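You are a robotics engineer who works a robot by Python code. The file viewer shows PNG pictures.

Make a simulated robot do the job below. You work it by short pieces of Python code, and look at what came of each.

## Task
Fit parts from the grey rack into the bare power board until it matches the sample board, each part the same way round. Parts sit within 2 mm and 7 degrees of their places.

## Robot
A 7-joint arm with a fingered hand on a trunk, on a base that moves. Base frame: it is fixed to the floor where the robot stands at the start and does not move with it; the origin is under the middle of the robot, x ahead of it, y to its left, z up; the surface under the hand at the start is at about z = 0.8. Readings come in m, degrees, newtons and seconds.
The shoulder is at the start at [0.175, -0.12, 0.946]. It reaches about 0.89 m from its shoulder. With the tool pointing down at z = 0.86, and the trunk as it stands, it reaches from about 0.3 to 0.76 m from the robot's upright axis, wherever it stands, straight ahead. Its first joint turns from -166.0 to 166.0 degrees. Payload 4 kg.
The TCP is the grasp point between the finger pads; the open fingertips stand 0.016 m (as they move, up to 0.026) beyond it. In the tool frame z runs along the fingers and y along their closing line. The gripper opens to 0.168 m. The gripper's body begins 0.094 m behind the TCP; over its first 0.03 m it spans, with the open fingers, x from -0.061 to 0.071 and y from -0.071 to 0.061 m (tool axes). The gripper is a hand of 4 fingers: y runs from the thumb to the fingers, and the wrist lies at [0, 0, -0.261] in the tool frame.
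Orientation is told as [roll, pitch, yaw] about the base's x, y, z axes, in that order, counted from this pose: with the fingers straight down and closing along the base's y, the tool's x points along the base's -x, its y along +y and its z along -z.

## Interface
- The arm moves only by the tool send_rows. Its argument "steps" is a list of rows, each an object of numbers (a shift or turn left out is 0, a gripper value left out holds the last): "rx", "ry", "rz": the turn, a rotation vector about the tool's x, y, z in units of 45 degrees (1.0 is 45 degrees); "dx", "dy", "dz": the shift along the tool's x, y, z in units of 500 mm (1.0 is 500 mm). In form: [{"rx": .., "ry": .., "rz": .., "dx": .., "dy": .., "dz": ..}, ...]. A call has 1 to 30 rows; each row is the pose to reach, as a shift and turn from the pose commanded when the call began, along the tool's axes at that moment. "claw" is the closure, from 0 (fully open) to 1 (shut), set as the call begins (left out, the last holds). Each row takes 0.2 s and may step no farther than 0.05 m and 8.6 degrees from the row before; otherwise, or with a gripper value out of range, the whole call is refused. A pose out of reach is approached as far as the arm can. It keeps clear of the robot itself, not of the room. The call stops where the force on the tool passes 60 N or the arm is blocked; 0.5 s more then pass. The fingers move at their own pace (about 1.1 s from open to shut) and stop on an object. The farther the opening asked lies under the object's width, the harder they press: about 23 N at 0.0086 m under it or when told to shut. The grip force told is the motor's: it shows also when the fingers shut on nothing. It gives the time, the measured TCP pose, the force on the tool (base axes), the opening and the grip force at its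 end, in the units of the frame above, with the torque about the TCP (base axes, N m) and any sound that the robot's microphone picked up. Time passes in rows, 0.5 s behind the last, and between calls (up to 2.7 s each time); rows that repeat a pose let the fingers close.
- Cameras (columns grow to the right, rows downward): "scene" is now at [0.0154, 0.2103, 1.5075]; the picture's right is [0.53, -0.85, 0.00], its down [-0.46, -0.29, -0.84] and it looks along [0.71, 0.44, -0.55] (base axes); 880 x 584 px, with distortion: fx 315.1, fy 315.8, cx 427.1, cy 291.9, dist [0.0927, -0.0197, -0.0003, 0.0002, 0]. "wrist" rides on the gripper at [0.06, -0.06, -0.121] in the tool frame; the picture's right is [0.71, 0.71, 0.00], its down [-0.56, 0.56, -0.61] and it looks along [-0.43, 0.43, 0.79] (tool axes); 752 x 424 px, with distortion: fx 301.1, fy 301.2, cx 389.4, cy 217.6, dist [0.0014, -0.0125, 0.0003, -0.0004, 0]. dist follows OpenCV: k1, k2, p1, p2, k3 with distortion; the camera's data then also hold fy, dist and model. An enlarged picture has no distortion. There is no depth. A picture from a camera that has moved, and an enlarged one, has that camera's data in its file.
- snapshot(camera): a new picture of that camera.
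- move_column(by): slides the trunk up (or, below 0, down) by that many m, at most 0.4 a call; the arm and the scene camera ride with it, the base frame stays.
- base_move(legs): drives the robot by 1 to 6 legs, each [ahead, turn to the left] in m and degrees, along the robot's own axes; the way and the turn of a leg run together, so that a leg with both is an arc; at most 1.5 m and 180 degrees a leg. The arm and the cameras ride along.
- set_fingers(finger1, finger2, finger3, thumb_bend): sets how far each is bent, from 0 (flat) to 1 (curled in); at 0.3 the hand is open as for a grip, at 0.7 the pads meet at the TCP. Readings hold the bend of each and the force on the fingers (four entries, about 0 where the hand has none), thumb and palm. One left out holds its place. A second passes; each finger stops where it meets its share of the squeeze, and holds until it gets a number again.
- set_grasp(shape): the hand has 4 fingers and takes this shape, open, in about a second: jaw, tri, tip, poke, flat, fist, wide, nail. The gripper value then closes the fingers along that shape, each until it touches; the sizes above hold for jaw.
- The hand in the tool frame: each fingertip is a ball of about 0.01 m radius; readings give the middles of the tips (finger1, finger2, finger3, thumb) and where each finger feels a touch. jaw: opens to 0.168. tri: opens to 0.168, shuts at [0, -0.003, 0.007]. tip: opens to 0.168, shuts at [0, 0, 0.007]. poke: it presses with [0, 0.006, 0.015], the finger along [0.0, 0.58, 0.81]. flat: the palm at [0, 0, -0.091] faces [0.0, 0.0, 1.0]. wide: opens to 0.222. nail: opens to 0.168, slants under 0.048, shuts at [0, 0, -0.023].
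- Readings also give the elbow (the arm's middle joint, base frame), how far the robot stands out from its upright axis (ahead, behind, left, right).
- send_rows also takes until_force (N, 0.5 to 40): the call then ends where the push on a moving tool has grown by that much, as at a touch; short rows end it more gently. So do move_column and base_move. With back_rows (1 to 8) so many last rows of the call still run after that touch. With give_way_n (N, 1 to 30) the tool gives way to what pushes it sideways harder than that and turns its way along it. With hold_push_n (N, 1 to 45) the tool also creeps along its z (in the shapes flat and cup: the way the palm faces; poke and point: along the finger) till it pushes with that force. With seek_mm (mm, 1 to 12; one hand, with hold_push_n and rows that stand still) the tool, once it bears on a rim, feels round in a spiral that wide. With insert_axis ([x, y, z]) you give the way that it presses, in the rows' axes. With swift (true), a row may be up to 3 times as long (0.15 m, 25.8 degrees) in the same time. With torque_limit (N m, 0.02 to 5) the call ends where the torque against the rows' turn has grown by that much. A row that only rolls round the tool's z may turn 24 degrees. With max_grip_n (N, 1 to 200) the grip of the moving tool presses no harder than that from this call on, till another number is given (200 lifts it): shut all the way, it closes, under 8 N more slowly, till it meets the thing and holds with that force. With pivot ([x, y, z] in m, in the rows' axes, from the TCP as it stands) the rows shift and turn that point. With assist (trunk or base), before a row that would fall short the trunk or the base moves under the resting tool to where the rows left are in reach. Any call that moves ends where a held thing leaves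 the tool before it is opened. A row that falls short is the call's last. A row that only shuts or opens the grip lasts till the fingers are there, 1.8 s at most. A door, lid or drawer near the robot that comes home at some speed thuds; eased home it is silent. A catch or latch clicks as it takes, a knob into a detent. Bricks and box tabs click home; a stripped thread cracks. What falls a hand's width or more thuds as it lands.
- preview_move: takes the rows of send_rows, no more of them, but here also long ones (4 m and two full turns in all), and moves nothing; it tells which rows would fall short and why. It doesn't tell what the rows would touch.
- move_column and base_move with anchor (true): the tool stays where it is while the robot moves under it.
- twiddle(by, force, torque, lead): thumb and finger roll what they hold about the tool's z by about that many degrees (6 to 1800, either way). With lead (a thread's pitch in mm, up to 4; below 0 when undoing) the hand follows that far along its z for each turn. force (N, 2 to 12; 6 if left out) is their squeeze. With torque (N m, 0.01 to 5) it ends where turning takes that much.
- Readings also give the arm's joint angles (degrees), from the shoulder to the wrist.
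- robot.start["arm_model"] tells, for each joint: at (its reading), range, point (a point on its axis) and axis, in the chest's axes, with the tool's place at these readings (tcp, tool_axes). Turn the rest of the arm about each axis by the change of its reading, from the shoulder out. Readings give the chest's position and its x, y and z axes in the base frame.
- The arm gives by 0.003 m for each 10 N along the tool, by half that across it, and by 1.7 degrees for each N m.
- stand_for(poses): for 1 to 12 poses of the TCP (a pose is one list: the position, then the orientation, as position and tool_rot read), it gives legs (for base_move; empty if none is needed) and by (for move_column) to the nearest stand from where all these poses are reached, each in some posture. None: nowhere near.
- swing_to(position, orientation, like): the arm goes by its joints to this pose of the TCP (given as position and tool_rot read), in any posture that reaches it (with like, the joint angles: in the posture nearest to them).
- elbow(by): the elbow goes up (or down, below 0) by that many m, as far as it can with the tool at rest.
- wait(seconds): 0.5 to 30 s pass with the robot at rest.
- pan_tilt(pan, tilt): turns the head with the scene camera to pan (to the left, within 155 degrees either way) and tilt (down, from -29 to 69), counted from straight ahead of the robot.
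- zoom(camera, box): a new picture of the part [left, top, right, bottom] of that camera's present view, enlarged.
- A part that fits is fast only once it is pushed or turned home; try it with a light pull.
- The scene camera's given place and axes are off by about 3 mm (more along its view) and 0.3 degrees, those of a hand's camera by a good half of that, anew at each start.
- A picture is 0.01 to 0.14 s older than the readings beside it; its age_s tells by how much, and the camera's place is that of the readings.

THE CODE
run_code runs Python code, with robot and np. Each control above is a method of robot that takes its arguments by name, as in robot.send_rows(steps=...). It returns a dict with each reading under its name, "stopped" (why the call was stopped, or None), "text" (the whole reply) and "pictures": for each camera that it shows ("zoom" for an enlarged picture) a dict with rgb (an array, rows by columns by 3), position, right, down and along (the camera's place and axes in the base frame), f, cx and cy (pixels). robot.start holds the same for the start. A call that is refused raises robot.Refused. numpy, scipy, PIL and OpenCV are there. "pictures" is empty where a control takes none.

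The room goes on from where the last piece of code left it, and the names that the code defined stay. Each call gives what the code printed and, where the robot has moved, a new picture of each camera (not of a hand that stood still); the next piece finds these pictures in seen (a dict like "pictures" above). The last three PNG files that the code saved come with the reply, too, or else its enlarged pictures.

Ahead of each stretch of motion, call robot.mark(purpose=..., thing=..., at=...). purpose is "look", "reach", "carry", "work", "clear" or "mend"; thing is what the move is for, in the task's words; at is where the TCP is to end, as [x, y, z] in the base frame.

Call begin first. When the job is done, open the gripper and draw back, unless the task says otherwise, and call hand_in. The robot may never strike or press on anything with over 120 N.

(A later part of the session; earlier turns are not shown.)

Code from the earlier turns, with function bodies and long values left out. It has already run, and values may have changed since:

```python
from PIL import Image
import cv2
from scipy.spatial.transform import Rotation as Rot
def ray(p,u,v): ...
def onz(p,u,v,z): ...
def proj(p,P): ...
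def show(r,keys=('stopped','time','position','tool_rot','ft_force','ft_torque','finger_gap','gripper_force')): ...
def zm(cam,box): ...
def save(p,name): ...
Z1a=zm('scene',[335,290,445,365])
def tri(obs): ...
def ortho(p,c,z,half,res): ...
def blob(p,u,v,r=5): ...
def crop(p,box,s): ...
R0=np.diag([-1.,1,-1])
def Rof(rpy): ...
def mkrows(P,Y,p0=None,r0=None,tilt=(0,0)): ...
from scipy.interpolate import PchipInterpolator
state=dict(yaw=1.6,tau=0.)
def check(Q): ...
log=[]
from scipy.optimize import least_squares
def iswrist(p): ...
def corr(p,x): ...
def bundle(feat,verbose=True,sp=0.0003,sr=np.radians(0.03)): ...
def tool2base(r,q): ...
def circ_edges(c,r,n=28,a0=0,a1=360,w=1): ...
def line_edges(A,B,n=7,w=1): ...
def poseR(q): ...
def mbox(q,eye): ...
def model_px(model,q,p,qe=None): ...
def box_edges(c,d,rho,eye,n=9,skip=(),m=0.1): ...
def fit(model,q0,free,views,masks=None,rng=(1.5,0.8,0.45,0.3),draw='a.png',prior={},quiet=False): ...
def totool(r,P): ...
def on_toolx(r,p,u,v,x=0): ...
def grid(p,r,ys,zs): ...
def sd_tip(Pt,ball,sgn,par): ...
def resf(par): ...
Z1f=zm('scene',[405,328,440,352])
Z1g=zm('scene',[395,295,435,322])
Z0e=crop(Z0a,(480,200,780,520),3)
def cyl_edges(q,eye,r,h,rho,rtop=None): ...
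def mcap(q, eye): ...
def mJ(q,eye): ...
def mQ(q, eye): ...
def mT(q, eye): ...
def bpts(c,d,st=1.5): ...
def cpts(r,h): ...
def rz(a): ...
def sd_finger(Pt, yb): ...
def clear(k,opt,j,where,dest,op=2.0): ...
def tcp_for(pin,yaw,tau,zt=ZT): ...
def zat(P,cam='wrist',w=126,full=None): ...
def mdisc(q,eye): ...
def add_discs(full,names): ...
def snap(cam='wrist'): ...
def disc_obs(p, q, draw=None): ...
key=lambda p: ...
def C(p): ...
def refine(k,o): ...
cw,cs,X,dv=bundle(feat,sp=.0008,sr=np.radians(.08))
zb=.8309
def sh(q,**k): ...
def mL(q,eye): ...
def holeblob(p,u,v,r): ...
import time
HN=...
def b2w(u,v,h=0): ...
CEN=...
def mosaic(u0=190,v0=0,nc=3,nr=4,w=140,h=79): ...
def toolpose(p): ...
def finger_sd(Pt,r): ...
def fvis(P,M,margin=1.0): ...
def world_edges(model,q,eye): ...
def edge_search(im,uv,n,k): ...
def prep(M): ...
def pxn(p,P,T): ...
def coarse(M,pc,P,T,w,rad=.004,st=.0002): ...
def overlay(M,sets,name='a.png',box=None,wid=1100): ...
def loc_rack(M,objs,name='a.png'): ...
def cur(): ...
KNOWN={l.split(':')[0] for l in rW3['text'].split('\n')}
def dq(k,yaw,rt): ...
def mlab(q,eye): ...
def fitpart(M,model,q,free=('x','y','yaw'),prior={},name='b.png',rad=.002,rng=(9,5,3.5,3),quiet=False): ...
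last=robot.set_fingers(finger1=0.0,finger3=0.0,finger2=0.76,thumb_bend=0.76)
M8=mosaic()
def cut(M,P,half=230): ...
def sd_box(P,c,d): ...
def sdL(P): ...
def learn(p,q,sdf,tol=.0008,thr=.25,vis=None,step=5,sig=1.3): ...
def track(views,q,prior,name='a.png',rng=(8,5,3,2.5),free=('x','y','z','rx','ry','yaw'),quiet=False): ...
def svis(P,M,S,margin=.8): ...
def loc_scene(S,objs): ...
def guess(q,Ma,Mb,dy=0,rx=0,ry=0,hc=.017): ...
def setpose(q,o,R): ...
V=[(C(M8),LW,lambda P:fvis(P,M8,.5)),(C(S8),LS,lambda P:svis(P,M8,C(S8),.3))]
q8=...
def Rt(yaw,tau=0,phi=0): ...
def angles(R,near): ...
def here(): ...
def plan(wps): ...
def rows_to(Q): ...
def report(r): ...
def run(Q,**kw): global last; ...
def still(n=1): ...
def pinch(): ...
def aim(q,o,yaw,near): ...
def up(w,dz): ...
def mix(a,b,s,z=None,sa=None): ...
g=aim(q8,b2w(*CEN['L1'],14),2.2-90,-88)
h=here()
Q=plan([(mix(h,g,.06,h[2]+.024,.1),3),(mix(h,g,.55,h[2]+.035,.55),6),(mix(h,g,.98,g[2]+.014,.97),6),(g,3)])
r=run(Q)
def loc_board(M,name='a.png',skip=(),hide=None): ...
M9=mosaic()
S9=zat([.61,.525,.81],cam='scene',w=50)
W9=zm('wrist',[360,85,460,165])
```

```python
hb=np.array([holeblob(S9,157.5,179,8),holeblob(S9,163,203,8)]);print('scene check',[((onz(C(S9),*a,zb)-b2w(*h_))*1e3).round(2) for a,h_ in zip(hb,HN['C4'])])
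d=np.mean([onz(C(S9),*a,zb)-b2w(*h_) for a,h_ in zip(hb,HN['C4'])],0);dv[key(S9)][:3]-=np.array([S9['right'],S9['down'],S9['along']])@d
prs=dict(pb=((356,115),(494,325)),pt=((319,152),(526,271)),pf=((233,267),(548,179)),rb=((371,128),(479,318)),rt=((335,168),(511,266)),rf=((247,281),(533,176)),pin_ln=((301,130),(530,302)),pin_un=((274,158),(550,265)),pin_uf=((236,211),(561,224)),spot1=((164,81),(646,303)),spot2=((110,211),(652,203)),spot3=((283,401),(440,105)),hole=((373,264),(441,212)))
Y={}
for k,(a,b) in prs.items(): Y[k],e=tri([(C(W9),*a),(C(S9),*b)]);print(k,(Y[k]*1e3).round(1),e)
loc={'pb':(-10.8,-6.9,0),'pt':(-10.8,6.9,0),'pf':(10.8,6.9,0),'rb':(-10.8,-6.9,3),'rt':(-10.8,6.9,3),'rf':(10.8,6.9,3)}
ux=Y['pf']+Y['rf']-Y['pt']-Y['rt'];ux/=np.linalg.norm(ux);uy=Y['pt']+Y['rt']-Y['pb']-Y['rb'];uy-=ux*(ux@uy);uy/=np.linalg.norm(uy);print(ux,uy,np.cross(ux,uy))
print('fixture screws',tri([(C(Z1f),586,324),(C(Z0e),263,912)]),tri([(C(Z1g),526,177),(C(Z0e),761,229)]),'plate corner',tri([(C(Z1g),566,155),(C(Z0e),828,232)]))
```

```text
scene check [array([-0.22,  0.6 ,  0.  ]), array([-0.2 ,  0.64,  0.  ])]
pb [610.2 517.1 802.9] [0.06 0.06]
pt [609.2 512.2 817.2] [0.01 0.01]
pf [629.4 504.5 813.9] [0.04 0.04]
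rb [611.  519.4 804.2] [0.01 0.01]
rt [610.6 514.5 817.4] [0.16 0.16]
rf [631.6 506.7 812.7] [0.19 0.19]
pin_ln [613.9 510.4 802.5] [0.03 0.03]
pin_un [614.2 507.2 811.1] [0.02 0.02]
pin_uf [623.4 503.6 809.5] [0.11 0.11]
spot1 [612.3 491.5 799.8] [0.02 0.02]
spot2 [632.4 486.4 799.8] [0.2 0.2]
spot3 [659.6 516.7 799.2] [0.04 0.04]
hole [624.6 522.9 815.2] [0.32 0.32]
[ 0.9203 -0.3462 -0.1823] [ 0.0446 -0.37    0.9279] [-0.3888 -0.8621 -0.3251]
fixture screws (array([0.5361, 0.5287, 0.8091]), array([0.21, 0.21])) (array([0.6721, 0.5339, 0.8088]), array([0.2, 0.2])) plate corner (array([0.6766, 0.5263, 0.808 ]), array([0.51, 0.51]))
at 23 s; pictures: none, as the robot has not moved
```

```python
def fit6(edgesfn,R,o,views,rng=(6,4,3)):
    for rg in rng:
        ob=[]
        for p in views:
            E=edgesfn(R.T@(p['position']-o));P=np.array([e[0] for e in E]);T=np.array([e[1] for e in E]);w=np.array([e[2] for e in E],float)
            uv,n=pxn(p,P@R.T+o,T@R.T);m,ww=edge_search(prep(p),uv,n,rg);ob.append((p,P,m,n,ww*w))
        f=lambda x:np.concatenate([((proj(p,P@(Rot.from_rotvec(x[3:]/10).as_matrix()@R).T+o+x[:3]/1e3)-m)*n).sum(1)*w for p,P,m,n,w in ob])
        s=least_squares(f,np.zeros(6),loss='cauchy',f_scale=1,diff_step=None);R=Rot.from_rotvec(s.x[3:]/10).as_matrix()@R;o=o+s.x[:3]/1e3
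    tiles=[]
    for p,P,m,n,w in ob:
        im=(255*(p['rgb']/255.)**.7).astype(np.uint8);uv=proj(p,P@R.T+o)
        for a in uv[w>0]: cv2.circle(im,tuple(np.round(a*16).astype(int).tolist()),18,(0,255,255),-1,cv2.LINE_AA,4)
        c=uv.mean(0).astype(int);tiles.append(cv2.resize(im[max(0,c[1]-150):max(0,c[1]-150)+300,c[0]-170:c[0]+170],None,fx=1.7,fy=1.7))
    save(np.hstack(tiles),'a.png');return R,o
uz=-np.cross(ux,uy);RL=np.array([ux,np.cross(uz,ux),uz]).T;oL=(Y['pb']+Y['pf'])/2
RL,oL=fit6(lambda eye:box_edges((0,0,.0014),(.0218,.0139,.0028),.0003,eye,n=10),RL,oL,[C(W9),C(S9)])
print(RL,oL*1e3)
for k in('pin_ln','pin_un','pin_uf','hole'): print(k,((Y[k]-oL)@RL*1e3).round(1))
for sx in(-1,1):
    for sy in(-1,1): print('corner',sx,sy,((oL+RL@[sx*.011,sy*.007,0])*1e3).round(1),'pin',((oL+RL@[sx*.005,sy*.0045,-.0042])*1e3).round(1))
# plate edge
e1=onz(C(W9),433,3,.8075);e2=onz(C(W9),343,418,.8075);print('plate edge',e1,e2)
G=(e1+(e2-e1)*np.linspace(0,1,60)[:,None]-oL)@RL*1e3;print(G[np.hypot(G[:,0],G[:,2]-13.8)<13][::2].round(1))
# ring mid-plane in the tool frame during the last grip
o8,R8=toolpose(M8);c=np.array([q8['x'],q8['y'],q8['z']]);n=poseR(q8)[:,1]@R8;c=(c-o8)@R8
print('mid-plane y at the touch height',(c[1]-(n[0]*(0-c[0])+n[2]*(.0059-c[2]))/n[1])*1e3,'ring centre',(c+poseR(q8)[:,2]@R8*.0138)*1e3)
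```

```text
[[ 0.9248  0.0027  0.3805]
 [-0.355   0.3662  0.8602]
 [-0.137  -0.9305  0.3396]] [620.1394 510.7695 807.7133]
pin_ln [-5.   4.7 -4.4]
pin_un [-4.7 -4.5 -4.2]
pin_uf [ 5.4 -4.2 -4.3]
hole [-1.2 -2.5 14.6]
corner -1 -1 [609.9 512.1 815.7] pin [613.9 507.3 811.2]
corner -1 1 [610.  517.2 802.7] pin [613.9 510.6 802.8]
corner 1 -1 [630.3 504.3 812.7] pin [623.2 503.7 809.8]
corner 1 1 [630.3 509.4 799.7] pin [623.2 507.  801.4]
plate edge [0.5922 0.5227 0.8075] [0.6549 0.5254 0.8075]
[[-10.7   4.9   8.4]
 [ -8.8   4.9   9.3]
 [ -6.8   5.   10.2]
 [ -4.9   5.   11.1]
 [ -3.    5.   12. ]
 [ -1.    5.1  12.9]
 [  0.9   5.1  13.8]
 [  2.8   5.2  14.6]
 [  4.8   5.2  15.5]
 [  6.7   5.2  16.4]
 [  8.6   5.3  17.3]
 [ 10.6   5.3  18.2]]
mid-plane y at the touch height 4.108540752316115 ring centre [0.3378 3.6426 8.7099]
at 23 s; pictures: a.png
```

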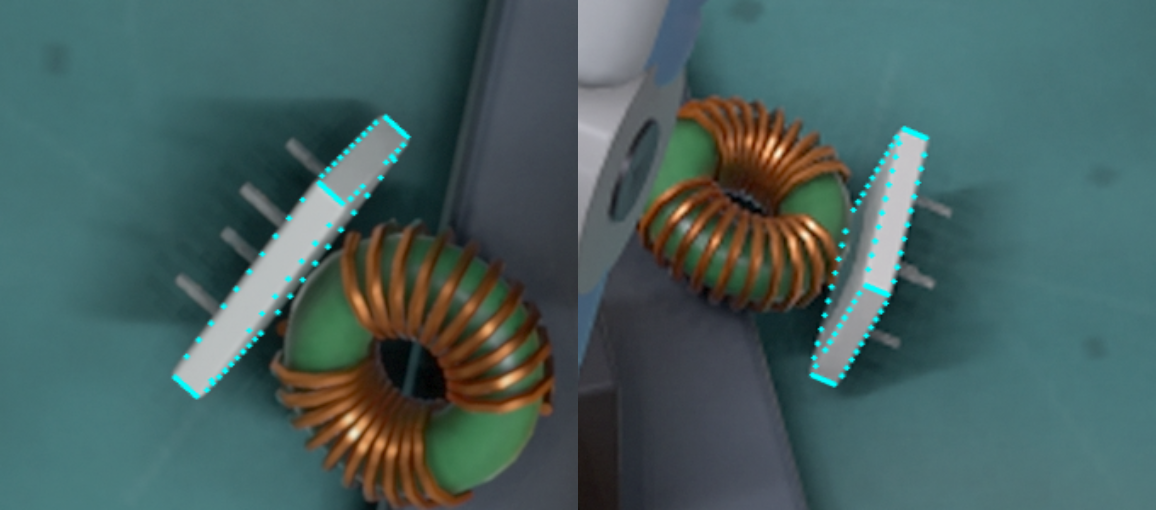

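```python
zt=0.7997
sdir=np.array([RL[0,2],RL[1,2],0]);sdir/=np.linalg.norm(sdir);edir=np.array([sdir[1],-sdir[0],0])
A0=oL+RL@[0,-.007,0];print(sdir,A0*1e3)
def simflip(paths,times,mug,muf,dt=2e-4,R_=None,o_=None,rb=.0088):
    B=len(paths);m=.010;com=np.array([0,0,.012]);I=np.array([6e-7,9e-7,4.5e-7]);k=2500.;cd=1.2
    R=np.repeat((RL if R_ is None else R_)[None],B,0);x=np.repeat(((oL if o_ is None else o_)+R[0]@com)[None],B,0);v=np.zeros((B,3));w=np.zeros((B,3))
    gp=[(a*.011,b*.007,c) for a in(-1,1) for b in(-1,1) for c in(0,.003)]+[(a*.005,b*.0045,-.0042) for a in(-1,1) for b in(-1,1)]+[(a*.006,b*.005,.024) for a in(-1,1) for b in(-1,1)]
    gp=np.array(gp)-com;ng=len(gp);ep=np.array([e1+(e2-e1)*s for s in np.linspace(.28,.72,7)]);ne=len(ep)
    N=ng+ne+2;anc=np.zeros((B,N,3));mu=np.concatenate([np.repeat(mug[:,None],ng+ne,1),np.repeat(muf[:,None],2,1)],1)
    def cp_ring(P):
        q=P-[0,0,.0138];r=np.hypot(q[...,0],q[...,2]);s=np.minimum(1,.0113/np.maximum(r,1e-9))
        return np.stack([q[...,0]*s,np.clip(q[...,1],-.005,.005),q[...,2]*s+.0138],-1)
    out=[];fmax=np.zeros(B);n=int(times[-1]/dt);bp=paths[:,0].copy()
    for i in range(n):
        t=i*dt;j=min(np.searchsorted(times,t,side='right')-1,len(times)-2);vb=(paths[:,j+1]-paths[:,j])/(times[j+1]-times[j]);bp=paths[:,j]+vb*(t-times[j])
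        r=np.zeros((B,N,3));nn=np.zeros((B,N,3));pen=np.zeros((B,N));vo=np.zeros((B,N,3))
        r[:,:ng]=np.einsum('bij,nj->bni',R,gp);Pw=r[:,:ng]+x[:,None];nn[:,:ng,2]=1
        over=Pw[...,1]-(.524+(Pw[...,0]-.622)*.04);pz=.8075-Pw[...,2];side=(over>0)&(pz>over)
        pen[:,:ng]=np.where(over>0,np.minimum(pz,over),zt-Pw[...,2]);nn[:,:ng][side]=[0,-1,0]
        r[:,ng:ng+ne]=ep[None]-x[:,None];L=np.einsum('bji,bnj->bni',R,r[:,ng:ng+ne])+com
        pen[:,ng:ng+ne]=np.where((np.hypot(L[...,0],L[...,2]-.0138)<.0113)&(L[...,1]>0),.00515-L[...,1],-1);nn[:,ng:ng+ne]=-R[:,None,:,1]
        L=np.einsum('bji,bj->bi',R,bp-x)+com
        for jj,c in((N-2,np.clip(L,[-.011,-.007,0],[.011,.007,.003])),(N-1,cp_ring(L))):
            d=c-L;dn=np.linalg.norm(d,axis=1);pen[:,jj]=rb-dn;nn[:,jj]=np.einsum('bij,bj->bi',R,d/np.maximum(dn,1e-9)[:,None]);r[:,jj]=np.einsum('bij,bj->bi',R,c-com);vo[:,jj]=vb
        vr=v[:,None]+np.cross(w[:,None],r)-vo;vn=(vr*nn).sum(-1);on=pen>0;fn=np.maximum(0,k*pen-cd*vn)*on
        vt=vr-vn[...,None]*nn;anc=(anc+vt*dt)*on[...,None];anc-=(anc*nn).sum(-1,keepdims=True)*nn
        ft=-k*anc-cd*.7*vt;fl=np.linalg.norm(ft,axis=-1);s=np.minimum(1,mu*fn/np.maximum(fl,1e-12));ft*=s[...,None];anc*=np.where(s<1,np.minimum(1,mu*fn/np.maximum(k*np.linalg.norm(anc,axis=-1),1e-12)),1)[...,None]
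        F=fn[...,None]*nn+ft;fmax=np.maximum(fmax,fn[:,-2:].max(1));v+=(F.sum(1)/m+[0,0,-9.81])*dt
        Tq=np.cross(r,F).sum(1)-2e-6*w;w+=np.einsum('bij,bj->bi',R,np.einsum('bji,bj->bi',R,Tq)/I)*dt
        x+=v*dt;R=Rot.from_rotvec(w*dt).as_matrix()@R
        if i%(n//12)==0 or i==n-1: out.append(np.degrees(np.arctan2(R[:,2,2],R[:,:,2]@sdir)))
    return np.array(out).T,R,x-np.einsum('bij,j->bi',R,com),fmax
def mkpath(s0,z1,s2,z2,err=(0,0,0),s3=None,z3=None):
    zc=np.sqrt(max(8.8**2-s0**2,0));P=[(s0,zc+.5),(s0,z1),(s2,z2),(s2 if s3 is None else s3,z2 if z3 is None else z3)]
    P+=[(P[-1][0]-6,P[-1][1]+2),(P[-1][0]-6,P[-1][1]+2)]
    return np.array([A0+(sdir*(a+err[0])+edir*err[1]+[0,0,b+err[2]])/1e3 for a,b in P])
rng_=np.random.default_rng(0);par=[];paths=[]
for i in range(400):
    s0=rng_.uniform(-7,-2);zc=np.sqrt(8.8**2-s0**2);p_=(s0,zc-rng_.uniform(0,4),s0-rng_.uniform(4,15),zc-rng_.uniform(5,12));par.append(p_);paths.append(mkpath(*p_))
par=np.array(par);mug=rng_.choice([.4,.7,1.],400);muf=rng_.choice([1.,1.4],400)
t0=time.time();E,Rf,xf,fm=simflip(np.array(paths),np.array([0,.3,1.2,1.25,1.5,1.8]),mug,muf);print(time.time()-t0)
ok=Rf[:,2,2]>.98;print(ok.mean(),[ok[mug==m].mean() for m in(.4,.7,1.)])
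import PIL.ImageDraw as ID
zc=np.sqrt(8.8**2-par[:,0]**2);im=Image.new('RGB',(1200,400),'white');dr=ID.Draw(im)
for j,(a,b) in enumerate(((par[:,0],zc-par[:,1]),(par[:,0]-par[:,2],zc-par[:,3]),(par[:,2],par[:,3]))):
    for u,v,o_,f_ in zip((a-a.min())/np.ptp(a),(b-b.min())/np.ptp(b),ok,fm): dr.ellipse([j*400+10+u*370,385-v*370,j*400+17+u*370,392-v*370],fill=('green' if f_<5 else 'orange') if o_ else 'red')
    print(a.min(),a.max(),b.min(),b.max())
im.save('a.png');print(E[ok][:5].round(),E[~ok][:8].round())
```

```text
[0.4046 0.9145 0.    ] [620.1203 508.206  814.227 ]
22.202439308166504
0.3875 [np.float64(0.2204724409448819), np.float64(0.32142857142857145), np.float64(0.6165413533834586)]
-6.981326349868088 -2.014948534637541 0.000886798841192693 3.9803860209412965
4.0327375059110375 14.994514874827296 5.0013300112514045 11.986472197131079
-21.8106332412893 -6.11628958162038 -6.390001406468779 3.4625654006889794
[[ 20.  22.  25.  31.  36.  41.  47.  55.  63. 101.  87.  94.  93.]
 [ 20.  23.  35.  42.  51.  61.  70.  83.  90.  90.  90.  90.  90.]
 [ 20.  24.  30.  38.  48.  58.  68.  76.  90.  90.  90.  90.  90.]
 [ 20.  21.  23.  29.  34.  43.  51.  61.  71.  76.  90.  90.  90.]
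 [ 20.  20.  21.  29.  38.  48.  59.  70.  94.  89.  90.  90.  90.]] [[ 20.  21.  27.  30.  34.  36.  40.  44.  47.  56.  15.  16.  16.]
 [ 20.  24.  38.  43.  53.  64.  82. 112. 119. 122. 127. 127. 127.]
 [ 20.  25.  29.  36.  45.  51.  59.   8.  22.  21.  21.  21.  21.]
 [ 20.  20.  20.  24.  27.  36.  45.  56.  67.  69.  53.  22.  16.]
 [ 20.  20.  21.  19.  21.  21.  21.  21.  21.  21.  21.  21.  21.]
 [ 20.  21.  29.  37.  50.  64. 104. 121. 129. 132. 136. 136. 136.]
 [ 20.  29.  38.  35.  34.  33.  33.  33.  33.  33.  33.  33.  33.]
 [ 20.  32.  38.  43.  49.  55.  61.  68. 109. 123. 129. 129. 129.]]
at 23 s; pictures: a.png
```

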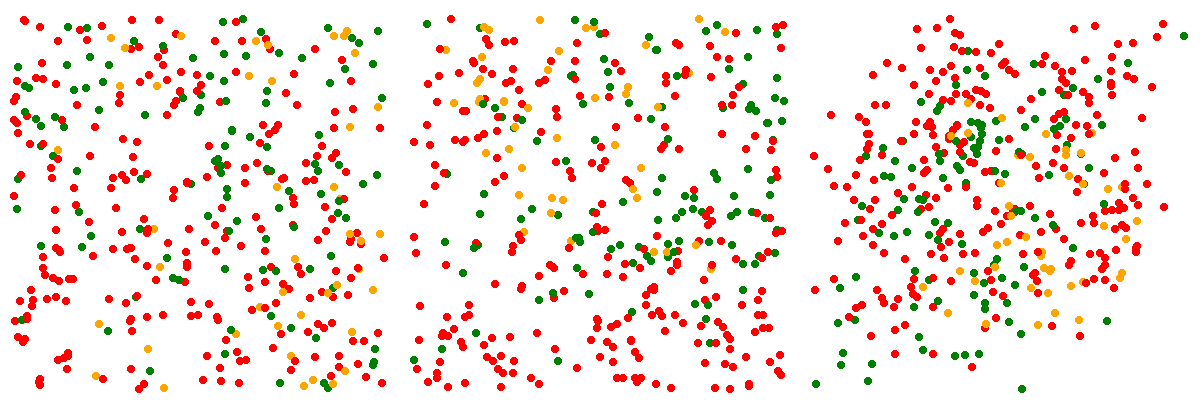

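```python
cands=[(s0,d1,ds,d2) for s0 in(-3.5,-5) for d1 in(1.5,2.5) for ds,d2 in((5,4.5),(7,5),(7,6),(9,6),(9,7))]
pert=[(mg,mf,es,ez) for mg in(.4,.7,1.) for mf in(1.,1.4) for es,ez in((0,0),(.7,.8),(-.7,.8),(.7,-.8),(-.7,-.8))]
paths=[];mug=[];muf=[]
for s0,d1,ds,d2 in cands:
    zc=np.sqrt(8.8**2-s0**2)
    for mg,mf,es,ez in pert:
        P=mkpath(s0,zc-d1,s0-ds,zc-d2,(es,rng_.uniform(-1.5,1.5),ez));P[3:]=P[2];paths.append(P[:4]);mug.append(mg);muf.append(mf)
E,Rf,xf,fm=simflip(np.array(paths),np.array([0,.3,1.2,1.5]),np.array(mug),np.array(muf))
e=E[:,-1].reshape(len(cands),-1);fm=fm.reshape(len(cands),-1)
for c,a,f_ in zip(cands,e,fm): print(c,np.percentile(a,[0,10,50,90,100]).round(),'F',np.percentile(f_,[50,100]).round(1))
```

```text
(-3.5, 1.5, 5, 4.5) [21. 29. 42. 53. 82.] F [1.8 3.8]
(-3.5, 1.5, 7, 5) [21. 23. 39. 66. 83.] F [1.8 3.6]
(-3.5, 1.5, 7, 6) [-40.  21.  54.  71.  90.] F [2.9 4.5]
(-3.5, 1.5, 9, 6) [-105.   22.   43.   87.   90.] F [1.9 3.9]
(-3.5, 1.5, 9, 7) [-166.  -66.   62.   91.   96.] F [2.8 4.6]
(-3.5, 2.5, 5, 4.5) [-1. 23. 46. 60. 88.] F [1.9 5.1]
(-3.5, 2.5, 7, 5) [-1. -1. 49. 66. 89.] F [1.9 5.2]
(-3.5, 2.5, 7, 6) [-147.   12.   57.   90.   90.] F [2.1 5.3]
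(-3.5, 2.5, 9, 6) [-1.  2. 61. 81. 90.] F [2.  4.9]
(-3.5, 2.5, 9, 7) [-151.   23.   69.   90.  108.] F [2.5 5.1]
(-5, 1.5, 5, 4.5) [19. 23. 29. 51. 58.] F [1.3 3.8]
(-5, 1.5, 7, 5) [19. 21. 26. 57. 66.] F [1.3 3.8]
(-5, 1.5, 7, 6) [21. 22. 49. 85. 90.] F [1.8 4. ]
(-5, 1.5, 9, 6) [-1. 21. 24. 65. 85.] F [1.3 3.9]
(-5, 1.5, 9, 7) [20. 22. 28. 72. 90.] F [1.5 3.7]
(-5, 2.5, 5, 4.5) [-1. 23. 36. 57. 59.] F [1.7 5. ]
(-5, 2.5, 7, 5) [-1. 22. 29. 61. 69.] F [1.5 5. ]
(-5, 2.5, 7, 6) [-1. -1. 57. 84. 90.] F [1.5 5. ]
(-5, 2.5, 9, 6) [-1. 21. 32. 67. 87.] F [1.5 4.8]
(-5, 2.5, 9, 7) [-1. -1. 66. 88. 90.] F [1.7 4.9]
at 23 s; pictures: none, as the robot has not moved
```

```python
Sx=snap('scene');dv[key(Sx)]=dv[key(S9)].copy()
Ze=zm('scene',[330,345,520,470]);save(Ze,'a.png')
def topose(w):
    R=Rt(*w[3:]);e=Rot.from_matrix(R@R0.T).as_euler('xyz',degrees=True);return [float(a) for a in np.r_[w[:3],e]]
for psi in(0,20,35,50):
    for y in(.5,.62,.75,.85):
        w=np.array([.495,y,.82,psi-180,68,0])
        h=here();mid=mix(h,w,.5,.92)
        t=robot.preview_move(steps=rows_to([np.array([.625,.523,.83,-97,0,0]),np.array([.56,(y+.52)/2,.92,(psi-277)/2,30,0]),up(w,.05),w]))['text']
        print(psi,y,t.split('fingertips')[0].replace('\n',' | ')[:260])
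        s=robot.stand_for(poses=[topose(w),topose(up(w,.05))]);print('     stand',s.get('legs'),s.get('by'))
```

```text
0 0.5 would fall short: row 3, 4 (row 3: joint 2, 4 at its end (1 is at the shoulder); short by 0.04 m and 29.0 degrees; the last pose is in reach with the trunk moved by -0.35 m; with assist the robot looks for a place from which the rows are in reach) | 
     stand [[0.0, 45.0], [-0.1061, 0.0], [0.0, -45.0]] 0.0
0 0.62 would fall short: row 3, 4 (row 3: joint 2, 4 at its end (1 is at the shoulder); short by 0.05 m and 31.0 degrees; the last pose is in reach with the trunk moved by -0.4 m; with assist the robot looks for a place from which the rows are in reach) | 
     stand [[0.0, -90.0], [0.075, 0.0], [0.0, 90.0]] 0.0
0 0.75 every row is in reach | 
     stand [] 0.0
0 0.85 every row is in reach | 
     stand [] 0.0
20 0.5 would fall short: row 3, 4 (row 3: joint 2, 4 at its end (1 is at the shoulder); short by 0.012 m and 7.0 degrees; another posture of the arm reaches the last pose; with assist the robot looks for a place from which the rows are in reach) | 
     stand [[0.0, 63.4], [-0.1677, 0.0], [0.0, -63.4]] 0.0
20 0.62 would fall short: row 3, 4 (row 3: joint 2, 4 at its end (1 is at the shoulder); short by 0.038 m and 20.0 degrees; the last pose is in reach with the trunk moved by -0.35 m; with assist the robot looks for a place from which the rows are in reach) | 
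     stand [[0.0, 45.0], [-0.1061, 0.0], [0.0, -45.0]] 0.0
20 0.75 every row is in reach | 
     stand [] 0.0
20 0.85 every row is in reach | 
     stand [] 0.0
35 0.5 every row is in reach | 
     stand [] -0.3
35 0.62 would fall short: row 3, 4 (row 3: joint 2, 4 at its end (1 is at the shoulder); short by 0.017 m and 8.0 degrees; another posture of the arm reaches the last pose; with assist the robot looks for a place from which the rows are in reach) | 
     stand [[0.0, 45.0], [-0.1061, 0.0], [0.0, -45.0]] 0.0
35 0.75 would fall short: row 3, 4 (row 3: joint 2, 4 at its end (1 is at the shoulder); short by 0.022 m and 7.0 degrees; another posture of the arm reaches the last pose; with assist the robot looks for a place from which the rows are in reach) | 
     stand [[-0.075, 0.0]] 0.0
35 0.85 every row is in reach | 
     stand [] 0.0
50 0.5 every row is in reach | 
     stand [[0.0, -90.0], [-0.15, 0.0], [0.0, 90.0]] 0.0
50 0.62 every row is in reach | 
     stand [] -0.2
50 0.75 would fall short: row 3, 4 (row 3: joint 2 at its end (1 is at the shoulder); short by 0.006 m and 2.0 degrees; another posture of the arm reaches the last pose; with assist the robot looks for a place from which the rows are in reach) | 
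     stand [] 0.0
50 0.85 every row is in reach | 
     stand [] 0.0
at 23 s; pictures: scene, wrist, a.png
```

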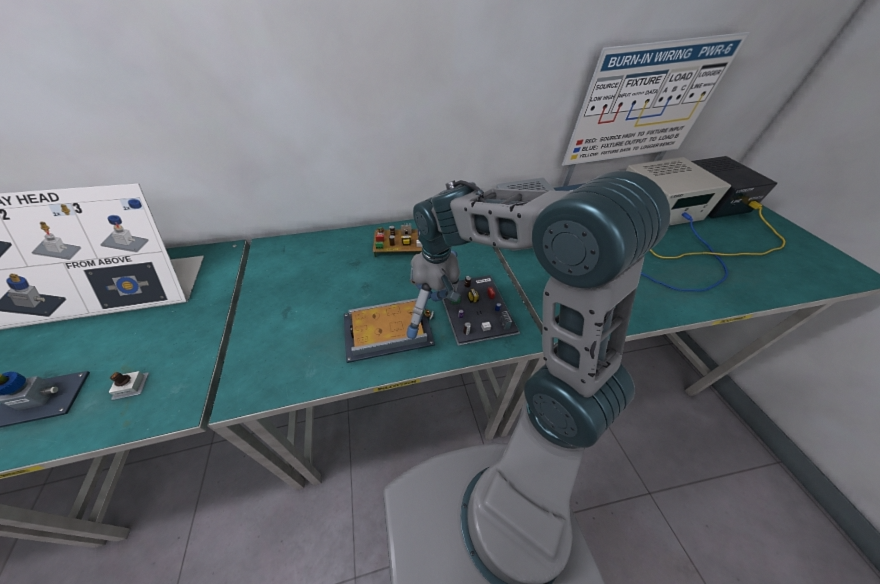

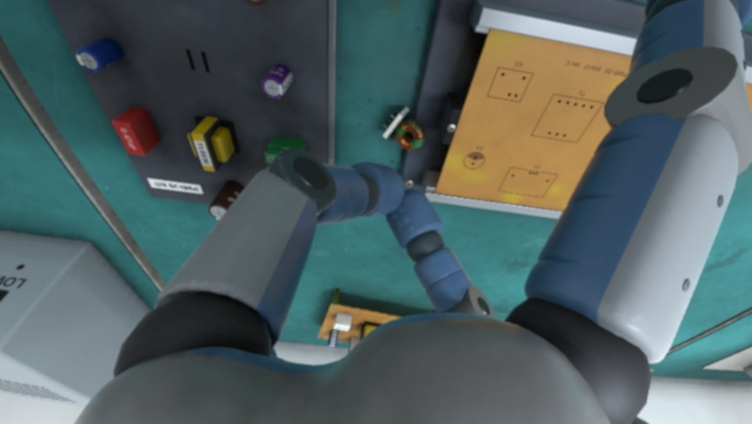

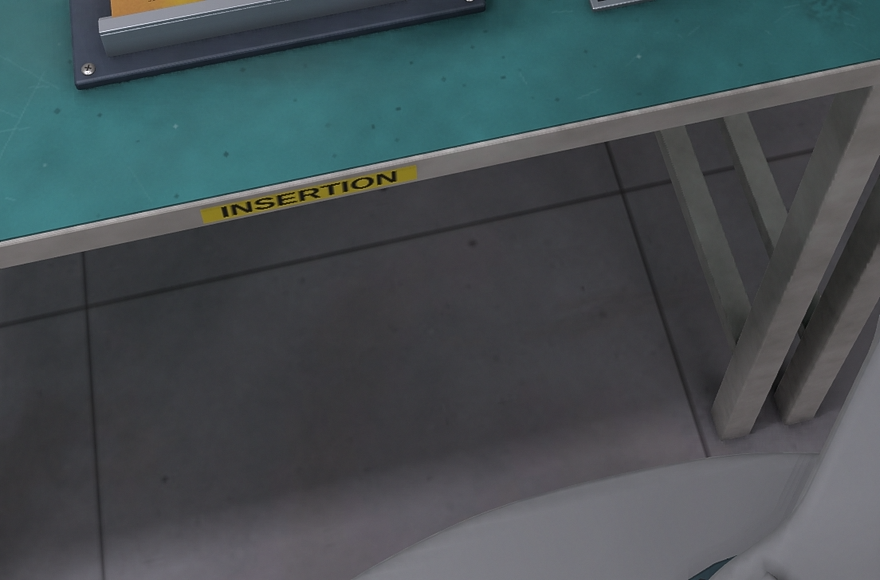

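```python
ed=np.array([onz(C(Ze),u,v,zt) for u,v in((0,240),(440,150),(875,62))]);print('bench edge',ed)
gam=np.radians(5);d=np.cos(gam)*RL[:,0]+np.sin(gam)*RL[:,2];cen=oL+RL@[0,-.0022,.0138]
side=np.cross([0,0,1],d);side/=np.linalg.norm(side);zv=np.cross(side,d);zv/=np.linalg.norm(zv)
tz=np.cos(np.radians(6))*zv+np.sin(np.radians(6))*side
Rg=np.array([np.cross(d,tz),d,tz]).T;gL=np.r_[cen-tz*.007,angles(Rg,-100)];print(gL,Rg)
# ring size in the picture
a=np.linspace(0,2*np.pi,40);im=W9['rgb'].copy()
for yy in(-.005,.005):
    for u in proj(C(W9),(np.c_[.011*np.cos(a),0*a+yy,.0138+.011*np.sin(a)])@RL.T+oL): cv2.circle(im,tuple(u.astype(int).tolist()),1,(0,255,255),-1)
save(im,'b.png')
robot.mark(purpose='mend',thing='fallen choke L1',at=[float(v) for v in gL[:3]])
h=here();g=up(gL,.028)
Q=plan([(mix(h,g,.8,h[2]-.012,.85),10),(g,4)])
r=run(Q,claw=0.845,max_grip_n=200);print(r['shape'])
M10=mosaic();loc_board(M10)
```

```text
bench edge [[0.4467 0.7781 0.7997]
 [0.4544 0.5598 0.7997]
 [0.4622 0.3241 0.7997]]
[   0.6259    0.5209    0.8214 -106.921     5.9655    6.169 ] [[ 0.2895  0.9544 -0.0727]
 [ 0.9515 -0.2787  0.1301]
 [ 0.1039 -0.1069 -0.9888]]
rows 14 max step mm 12.2 deg 8.6
Traceback (most recent call last):
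  File "code44", line 14, in <module>
    r=run(Q,claw=0.845,max_grip_n=200);print(r['shape'])
  File "code36", line 22, in run
    r=robot.send_rows(steps=rows_to(Q),**kw);last=r;log.append(r)
Refused: row 6 steps farther than a row can; nothing moved
at 23 s; pictures: scene, wrist, b.png
```

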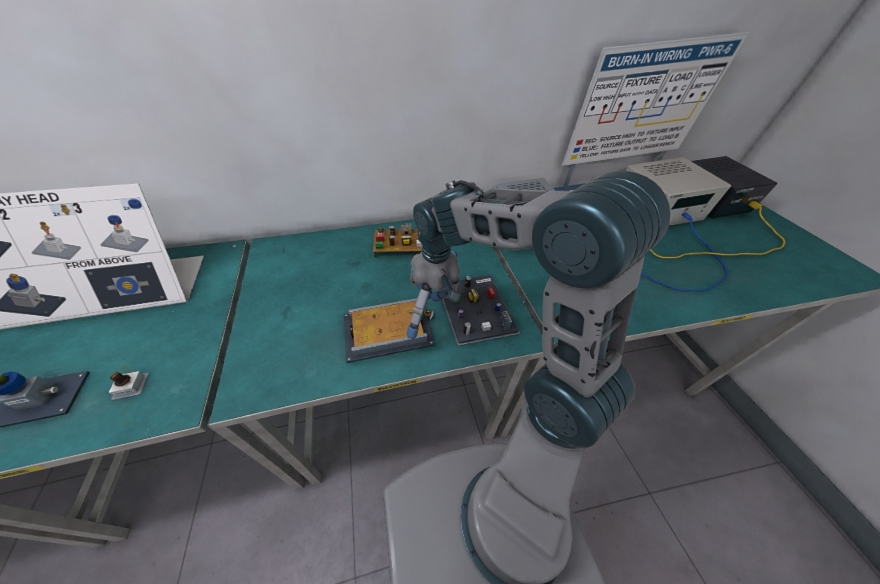

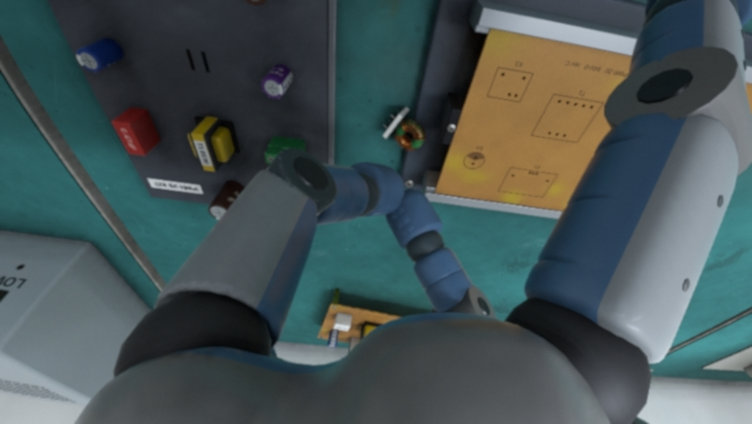

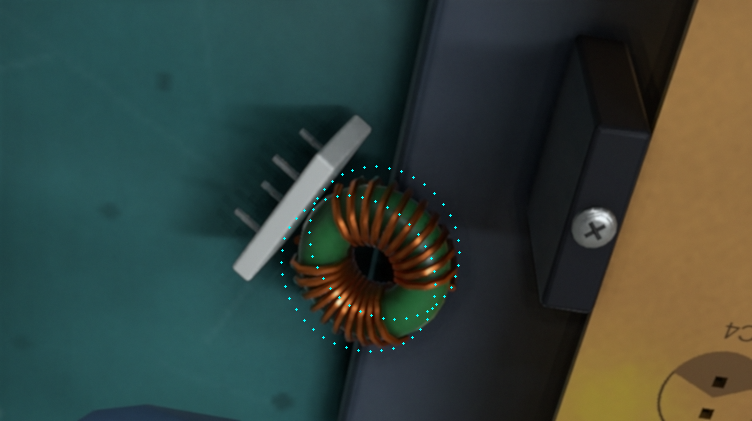

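```python
def plan(wps,amax=8.2,dmax=.042):
    K=[here()]+[np.array(w[0],float) for w in wps];T=np.r_[0,np.cumsum([w[1] for w in wps])]
    f=PchipInterpolator(np.r_[-1.0,T,T[-1]+1.0],np.array([K[0]]+K+[K[-1]]));n=int(round(T[-1]))
    while True:
        Q=f(np.linspace(0,T[-1],n+1));Rs=[Rt(*q[3:]) for q in Q]
        da=max(np.degrees(Rot.from_matrix(a.T@b).magnitude()) for a,b in zip(Rs,Rs[1:]));dd=np.linalg.norm(np.diff(Q[:,:3],axis=0),axis=1).max()
        if da<=amax and dd<=dmax:break
        n+=1
    print('rows',n,'max step mm',round(dd*1e3,1),'deg',round(da,1));return Q[1:]
cen=oL+RL@[0,-.0022,.0142];gL[:3]=cen-tz*.007;g=up(gL,.028)
Q=plan([(mix(h,g,.8,h[2]-.012,.85),10),(g,4)])
r=run(Q,claw=0.85,max_grip_n=200);print(r['shape'])
M10=mosaic();loc_board(M10)
```

```text
rows 15 max step mm 11.6 deg 8.1
aim [626.  521.3 849.5] [-106.9    6.     6.2]
t 26.8 stop: None pos [0.6261, 0.5204, 0.8494] [-6.4, 5.8, -107.0] F [-0.3, -0.4, 0.5] T [0.02, -0.01, -0.03] gap 0.0256 grip 0.1
  bend [0.05, 0.64, 0.04, 0.64] tips [0.0, 0.0216, 0.0073] [-0.0001, -0.0219, 0.006] ff [0.0, 0.0, 0.0, 0.0, 0.0, 0.1] []
tip
board: shift [ 2.16  0.49 -0.64] rot [-0.01 -0.02  0.06] sd [0.2  0.17 0.13] n 7 / 7 rms px 0.28 TCP [626.9  519.97 849.47] [-106.98    5.87    6.2 ]
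at 27 s; pictures: scene, wrist, a.png
```

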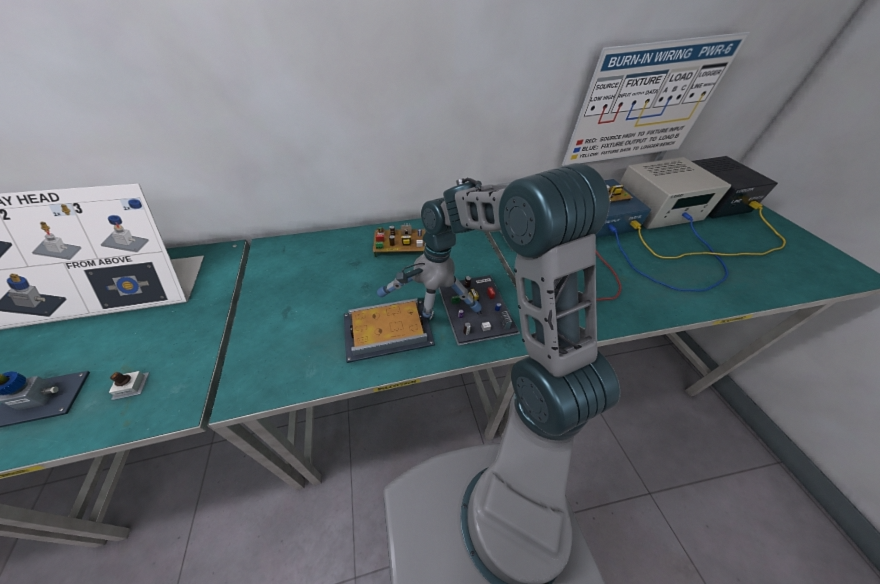

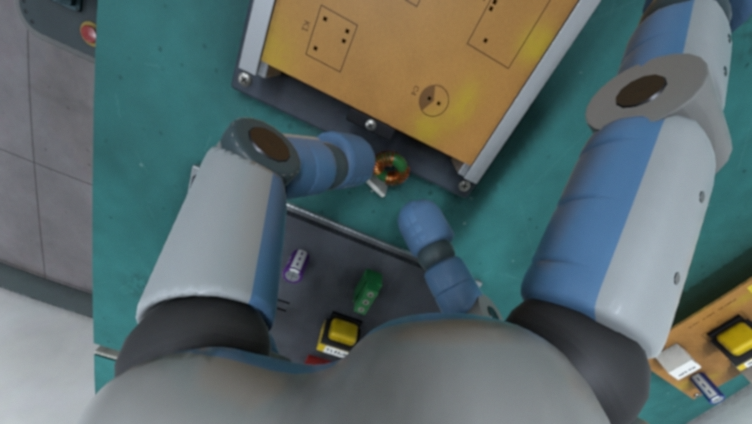

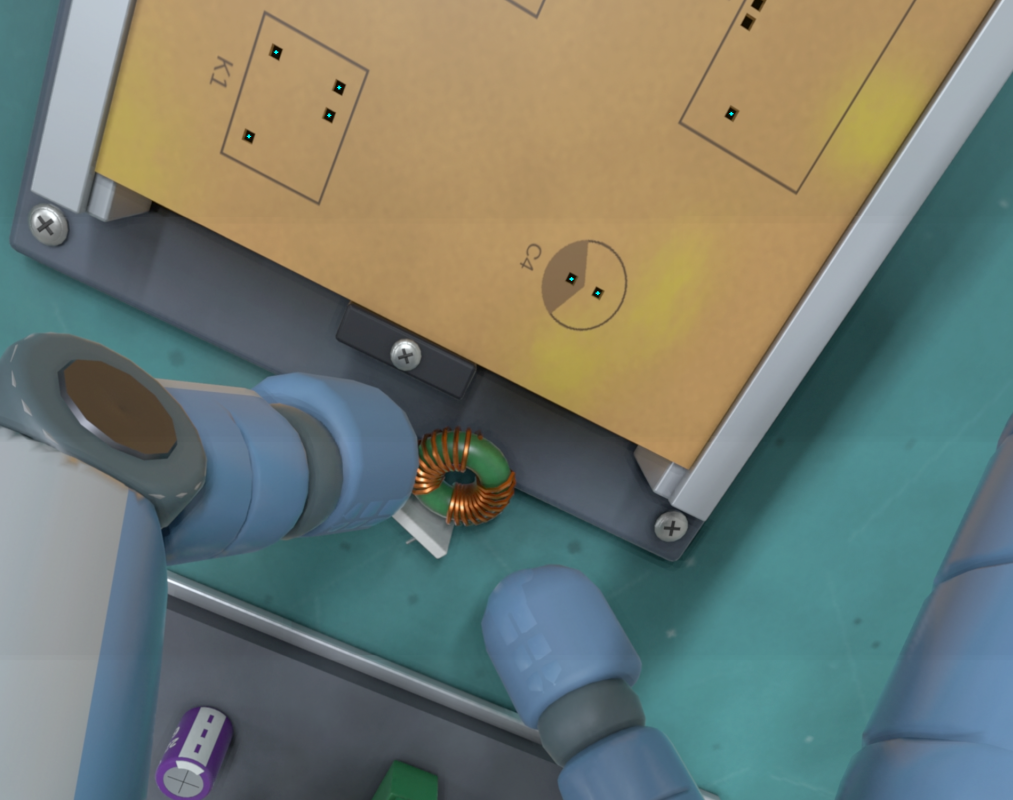

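```python
def drawL(M,R,o,name='b.png',half=260):
    a=np.linspace(0,2*np.pi,36);P=[np.c_[.0107*np.cos(a),0*a+yy,.0142+.0107*np.sin(a)] for yy in(0,)]
    E=box_edges((0,0,.0014),(.0218,.0139,.0028),.0003,R.T@(C(M)['position']-o),n=8);P.append(np.array([e[0] for e in E if e[2]>0]));P.append(np.array([(a*.005,b*.0045,-.0043) for a in(-1,1) for b in(-1,1)]))
    uv=proj(C(M),np.vstack(P)@R.T+o);c=uv.mean(0).astype(int);overlay(M,[(uv,(0,255,255))],name,box=np.r_[np.maximum(c-half,0),c+half],wid=700)
drawL(M10,RL,oL,'c.png')
Q=plan([(up(gL,.020),2),(gL,5)])
r=run(Q,claw=0.825,until_force=2.5)
M11=mosaic();loc_board(M11,name=None);drawL(M11,RL,oL,half=380);print('pinch',pinch()*1e3,cen*1e3)
```

```text
rows 7 max step mm 5.3 deg 0.0
aim [626.  521.3 821.5] [-106.9    6.     6.2]
t 28.9 stop: stopped in row 7: the force on the tool changed by as much as was asked; the commanded pose now lies on the row's line, as far along as the tool got pos [0.6256, 0.5223, 0.8236] [-6.4, 5.8, -107.0] F [0.2, 0.3, 0.7] T [0.01, 0.0, 0.02] gap 0.0294 grip 0.0
  bend [0.05, 0.63, 0.04, 0.63] tips [-0.0006, 0.024, 0.0073] [-0.0003, -0.0237, 0.0057] ff [0.0, 0.0, 0.1, 0.0, 0.7, 0.0] ['touch: [-, -, -, [-0.0062, -0.0254, 0.0173]]', "stopped in row 7: the force on the tool changed by as much as was asked; the commanded pose now lies on the row's line, as far along as the tool got"]
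board: shift [ 1.15 -1.59 -0.02] rot [-0.02 -0.   -0.  ] sd [0.16 0.15 0.11] n 7 / 7 rms px 0.44 TCP [626.3  521.59 823.56] [-106.93    5.98    6.25]
pinch [625.8419 521.9629 817.0691] [625.5366 522.178  814.5832]
at 29 s; pictures: scene, wrist, c.png, b.png
```

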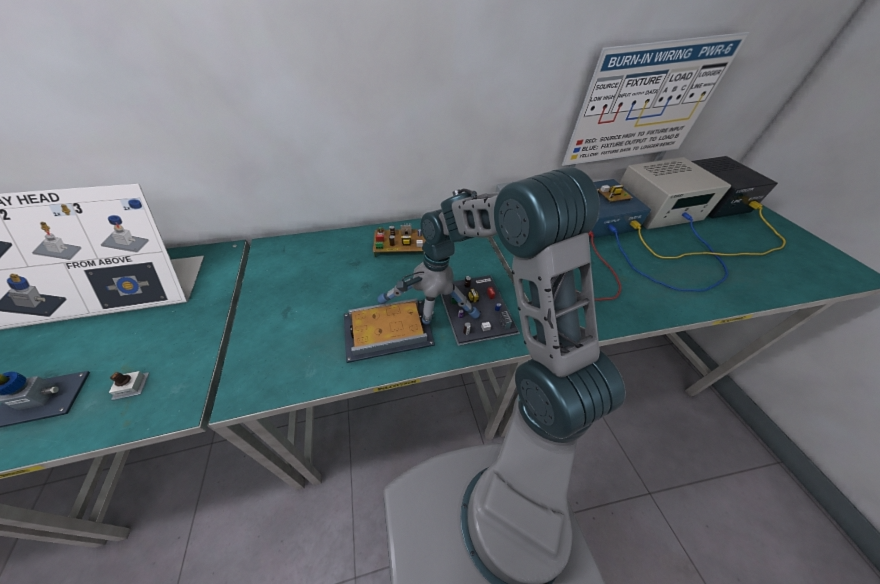

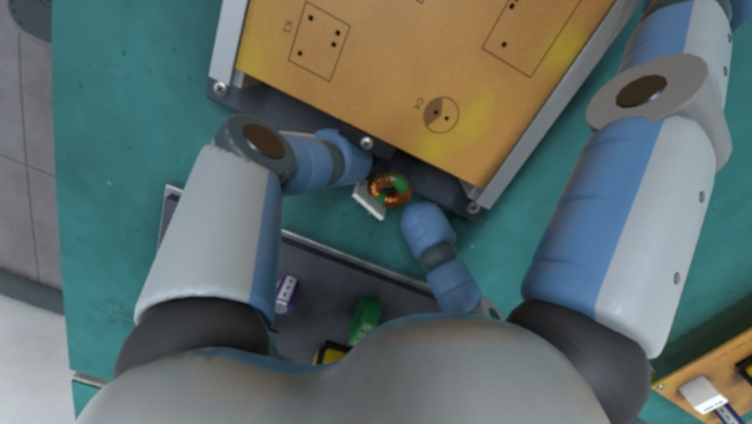

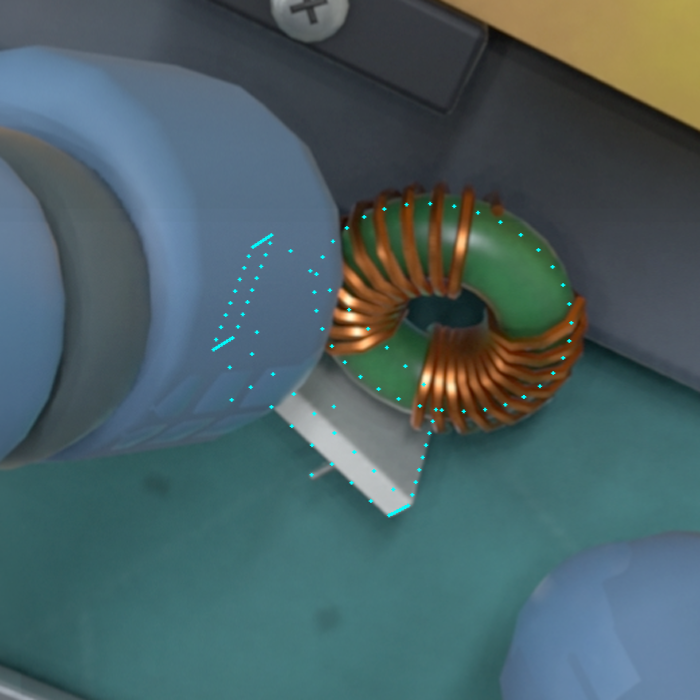

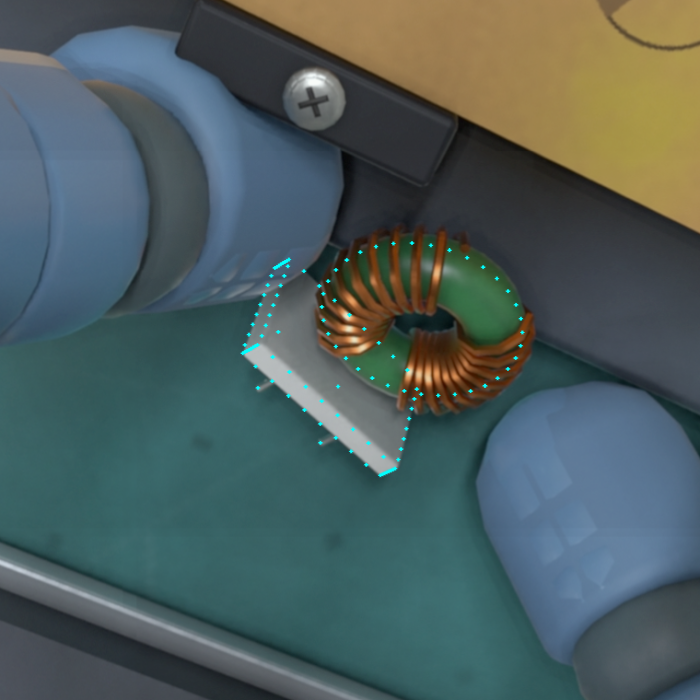

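```python
r=run(still(5),claw=0.89)
M12=mosaic();loc_board(M12,name=None);drawL(M12,RL,oL,half=380)
def touches(r):
    for l in r['text'].split('\n'):
        if l.startswith('touch:'): return eval(l[6:].replace('-,','None,').replace('-]','None]'))
o,R=toolpose(M12)
for t in touches(r) or []:
    if t: print('touch in part frame',((o+R@t-oL)@RL*1e3).round(1))
```

```text
aim [626.3 521.6 823.6] [-106.9    6.     6.2]
t 30.8 stop: None pos [0.6242, 0.5207, 0.8251] [-6.1, 5.9, -107.0] F [-0.2, -1.1, 6.3] T [-0.02, -0.03, 0.02] gap 0.0223 grip 11.6
  bend [0.14, 0.66, 0.14, 0.65] tips [-0.0002, 0.0182, 0.0059] [0.0003, -0.0177, 0.0049] ff [3.2, 10.8, 3.3, 0.1, 10.9, 0.0] ['mean force: [-0.12, -0.13, 3.09]', 'touch: [[0.1125, 0.0006, 0.0043], [-0.0004, 0.011, 0.0068], [-0.1139, 0.0009, 0.0038], [0.0003, -0.012, 0.0065]]']
board: shift [ 1.87 -1.35 -1.85] rot [-0.02  0.02 -0.03] sd [0.17 0.15 0.1 ] n 7 / 7 rms px 0.36 TCP [626.43 521.3  826.04] [-106.92    5.8     6.05]
touch in part frame [ -9.2  19.7 125. ]
touch in part frame [10.7 -6.7 16.5]
touch in part frame [ 10.1 -38.6 -92.9]
touch in part frame [-12.3  -6.8  15.3]
at 31 s; pictures: scene, wrist, b.png
```

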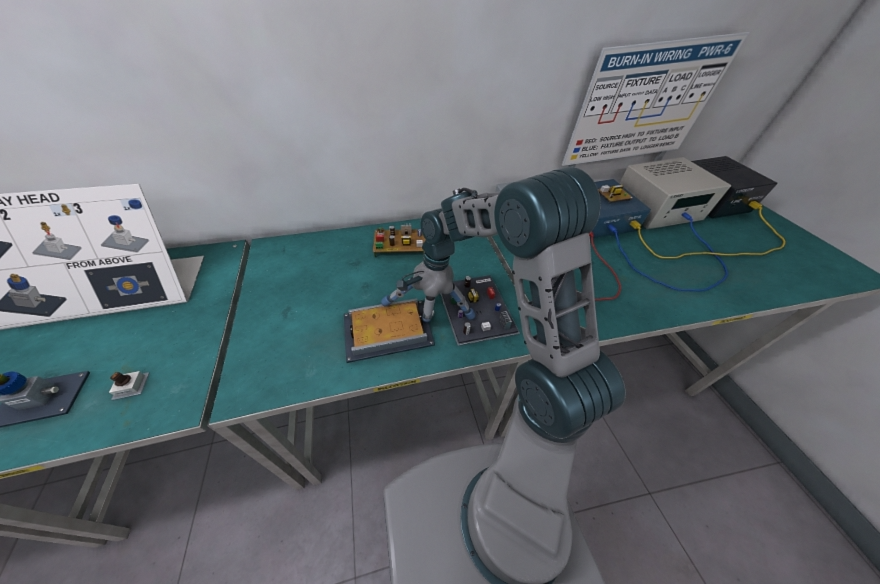

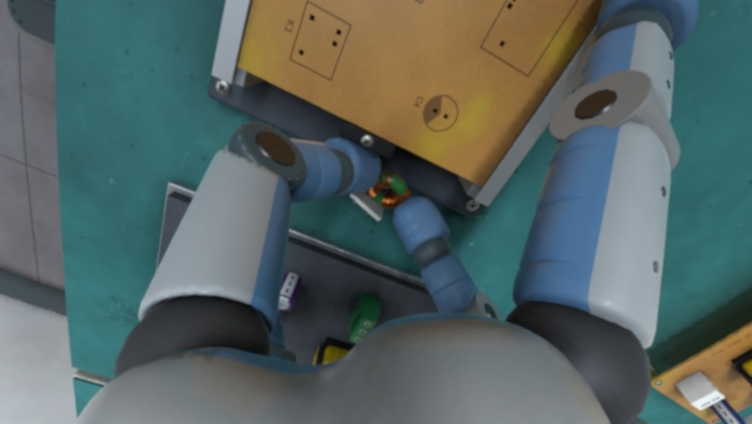

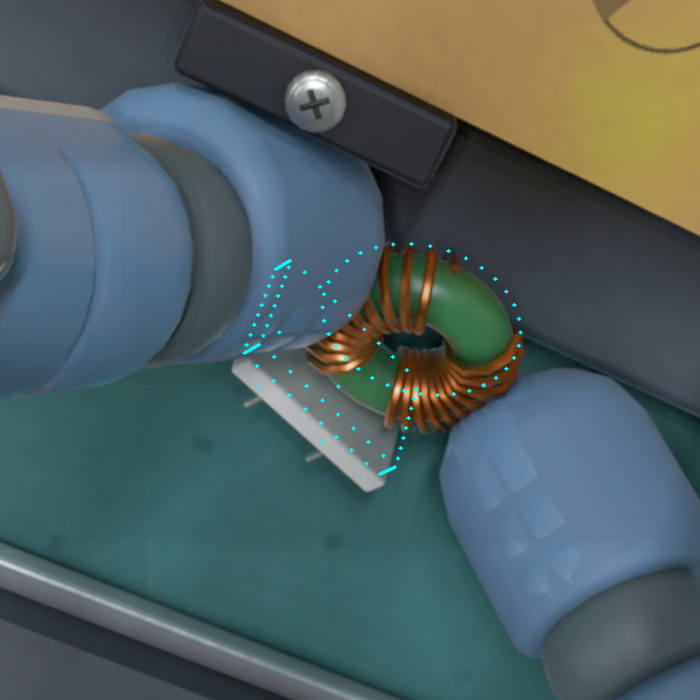

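```python
last=robot.set_fingers(finger1=0.0,finger3=0.0);log.append(last);report(last)
M13=mosaic();loc_board(M13,name=None);drawL(M13,RL,oL,half=380)
```

```text
t 31.7 stop: None pos [0.6245, 0.5221, 0.8237] [-6.2, 5.9, -107.0] F [-1.1, -0.4, 1.6] T [-0.01, 0.04, 0.02] gap 0.1099 grip 10.4
  bend [0.06, 0.66, 0.03, 0.65] tips [-0.0002, 0.0182, 0.0059] [-0.0003, -0.0188, 0.0055] ff [0.0, 9.7, 0.0, 0.1, 11.0, 0.0] ['mean force: [-0.19, 0.05, 2.48]', 'touch: [-, [-0.0008, 0.011, 0.0061], -, [-0.0014, -0.0127, 0.007]]']
board: shift [ 2.13 -0.32 -0.42] rot [-0.02  0.01 -0.01] sd [0.16 0.15 0.1 ] n 7 / 7 rms px 0.41 TCP [626.12 521.59 823.84] [-106.94    5.85    6.28]
at 32 s; pictures: scene, wrist, b.png
```

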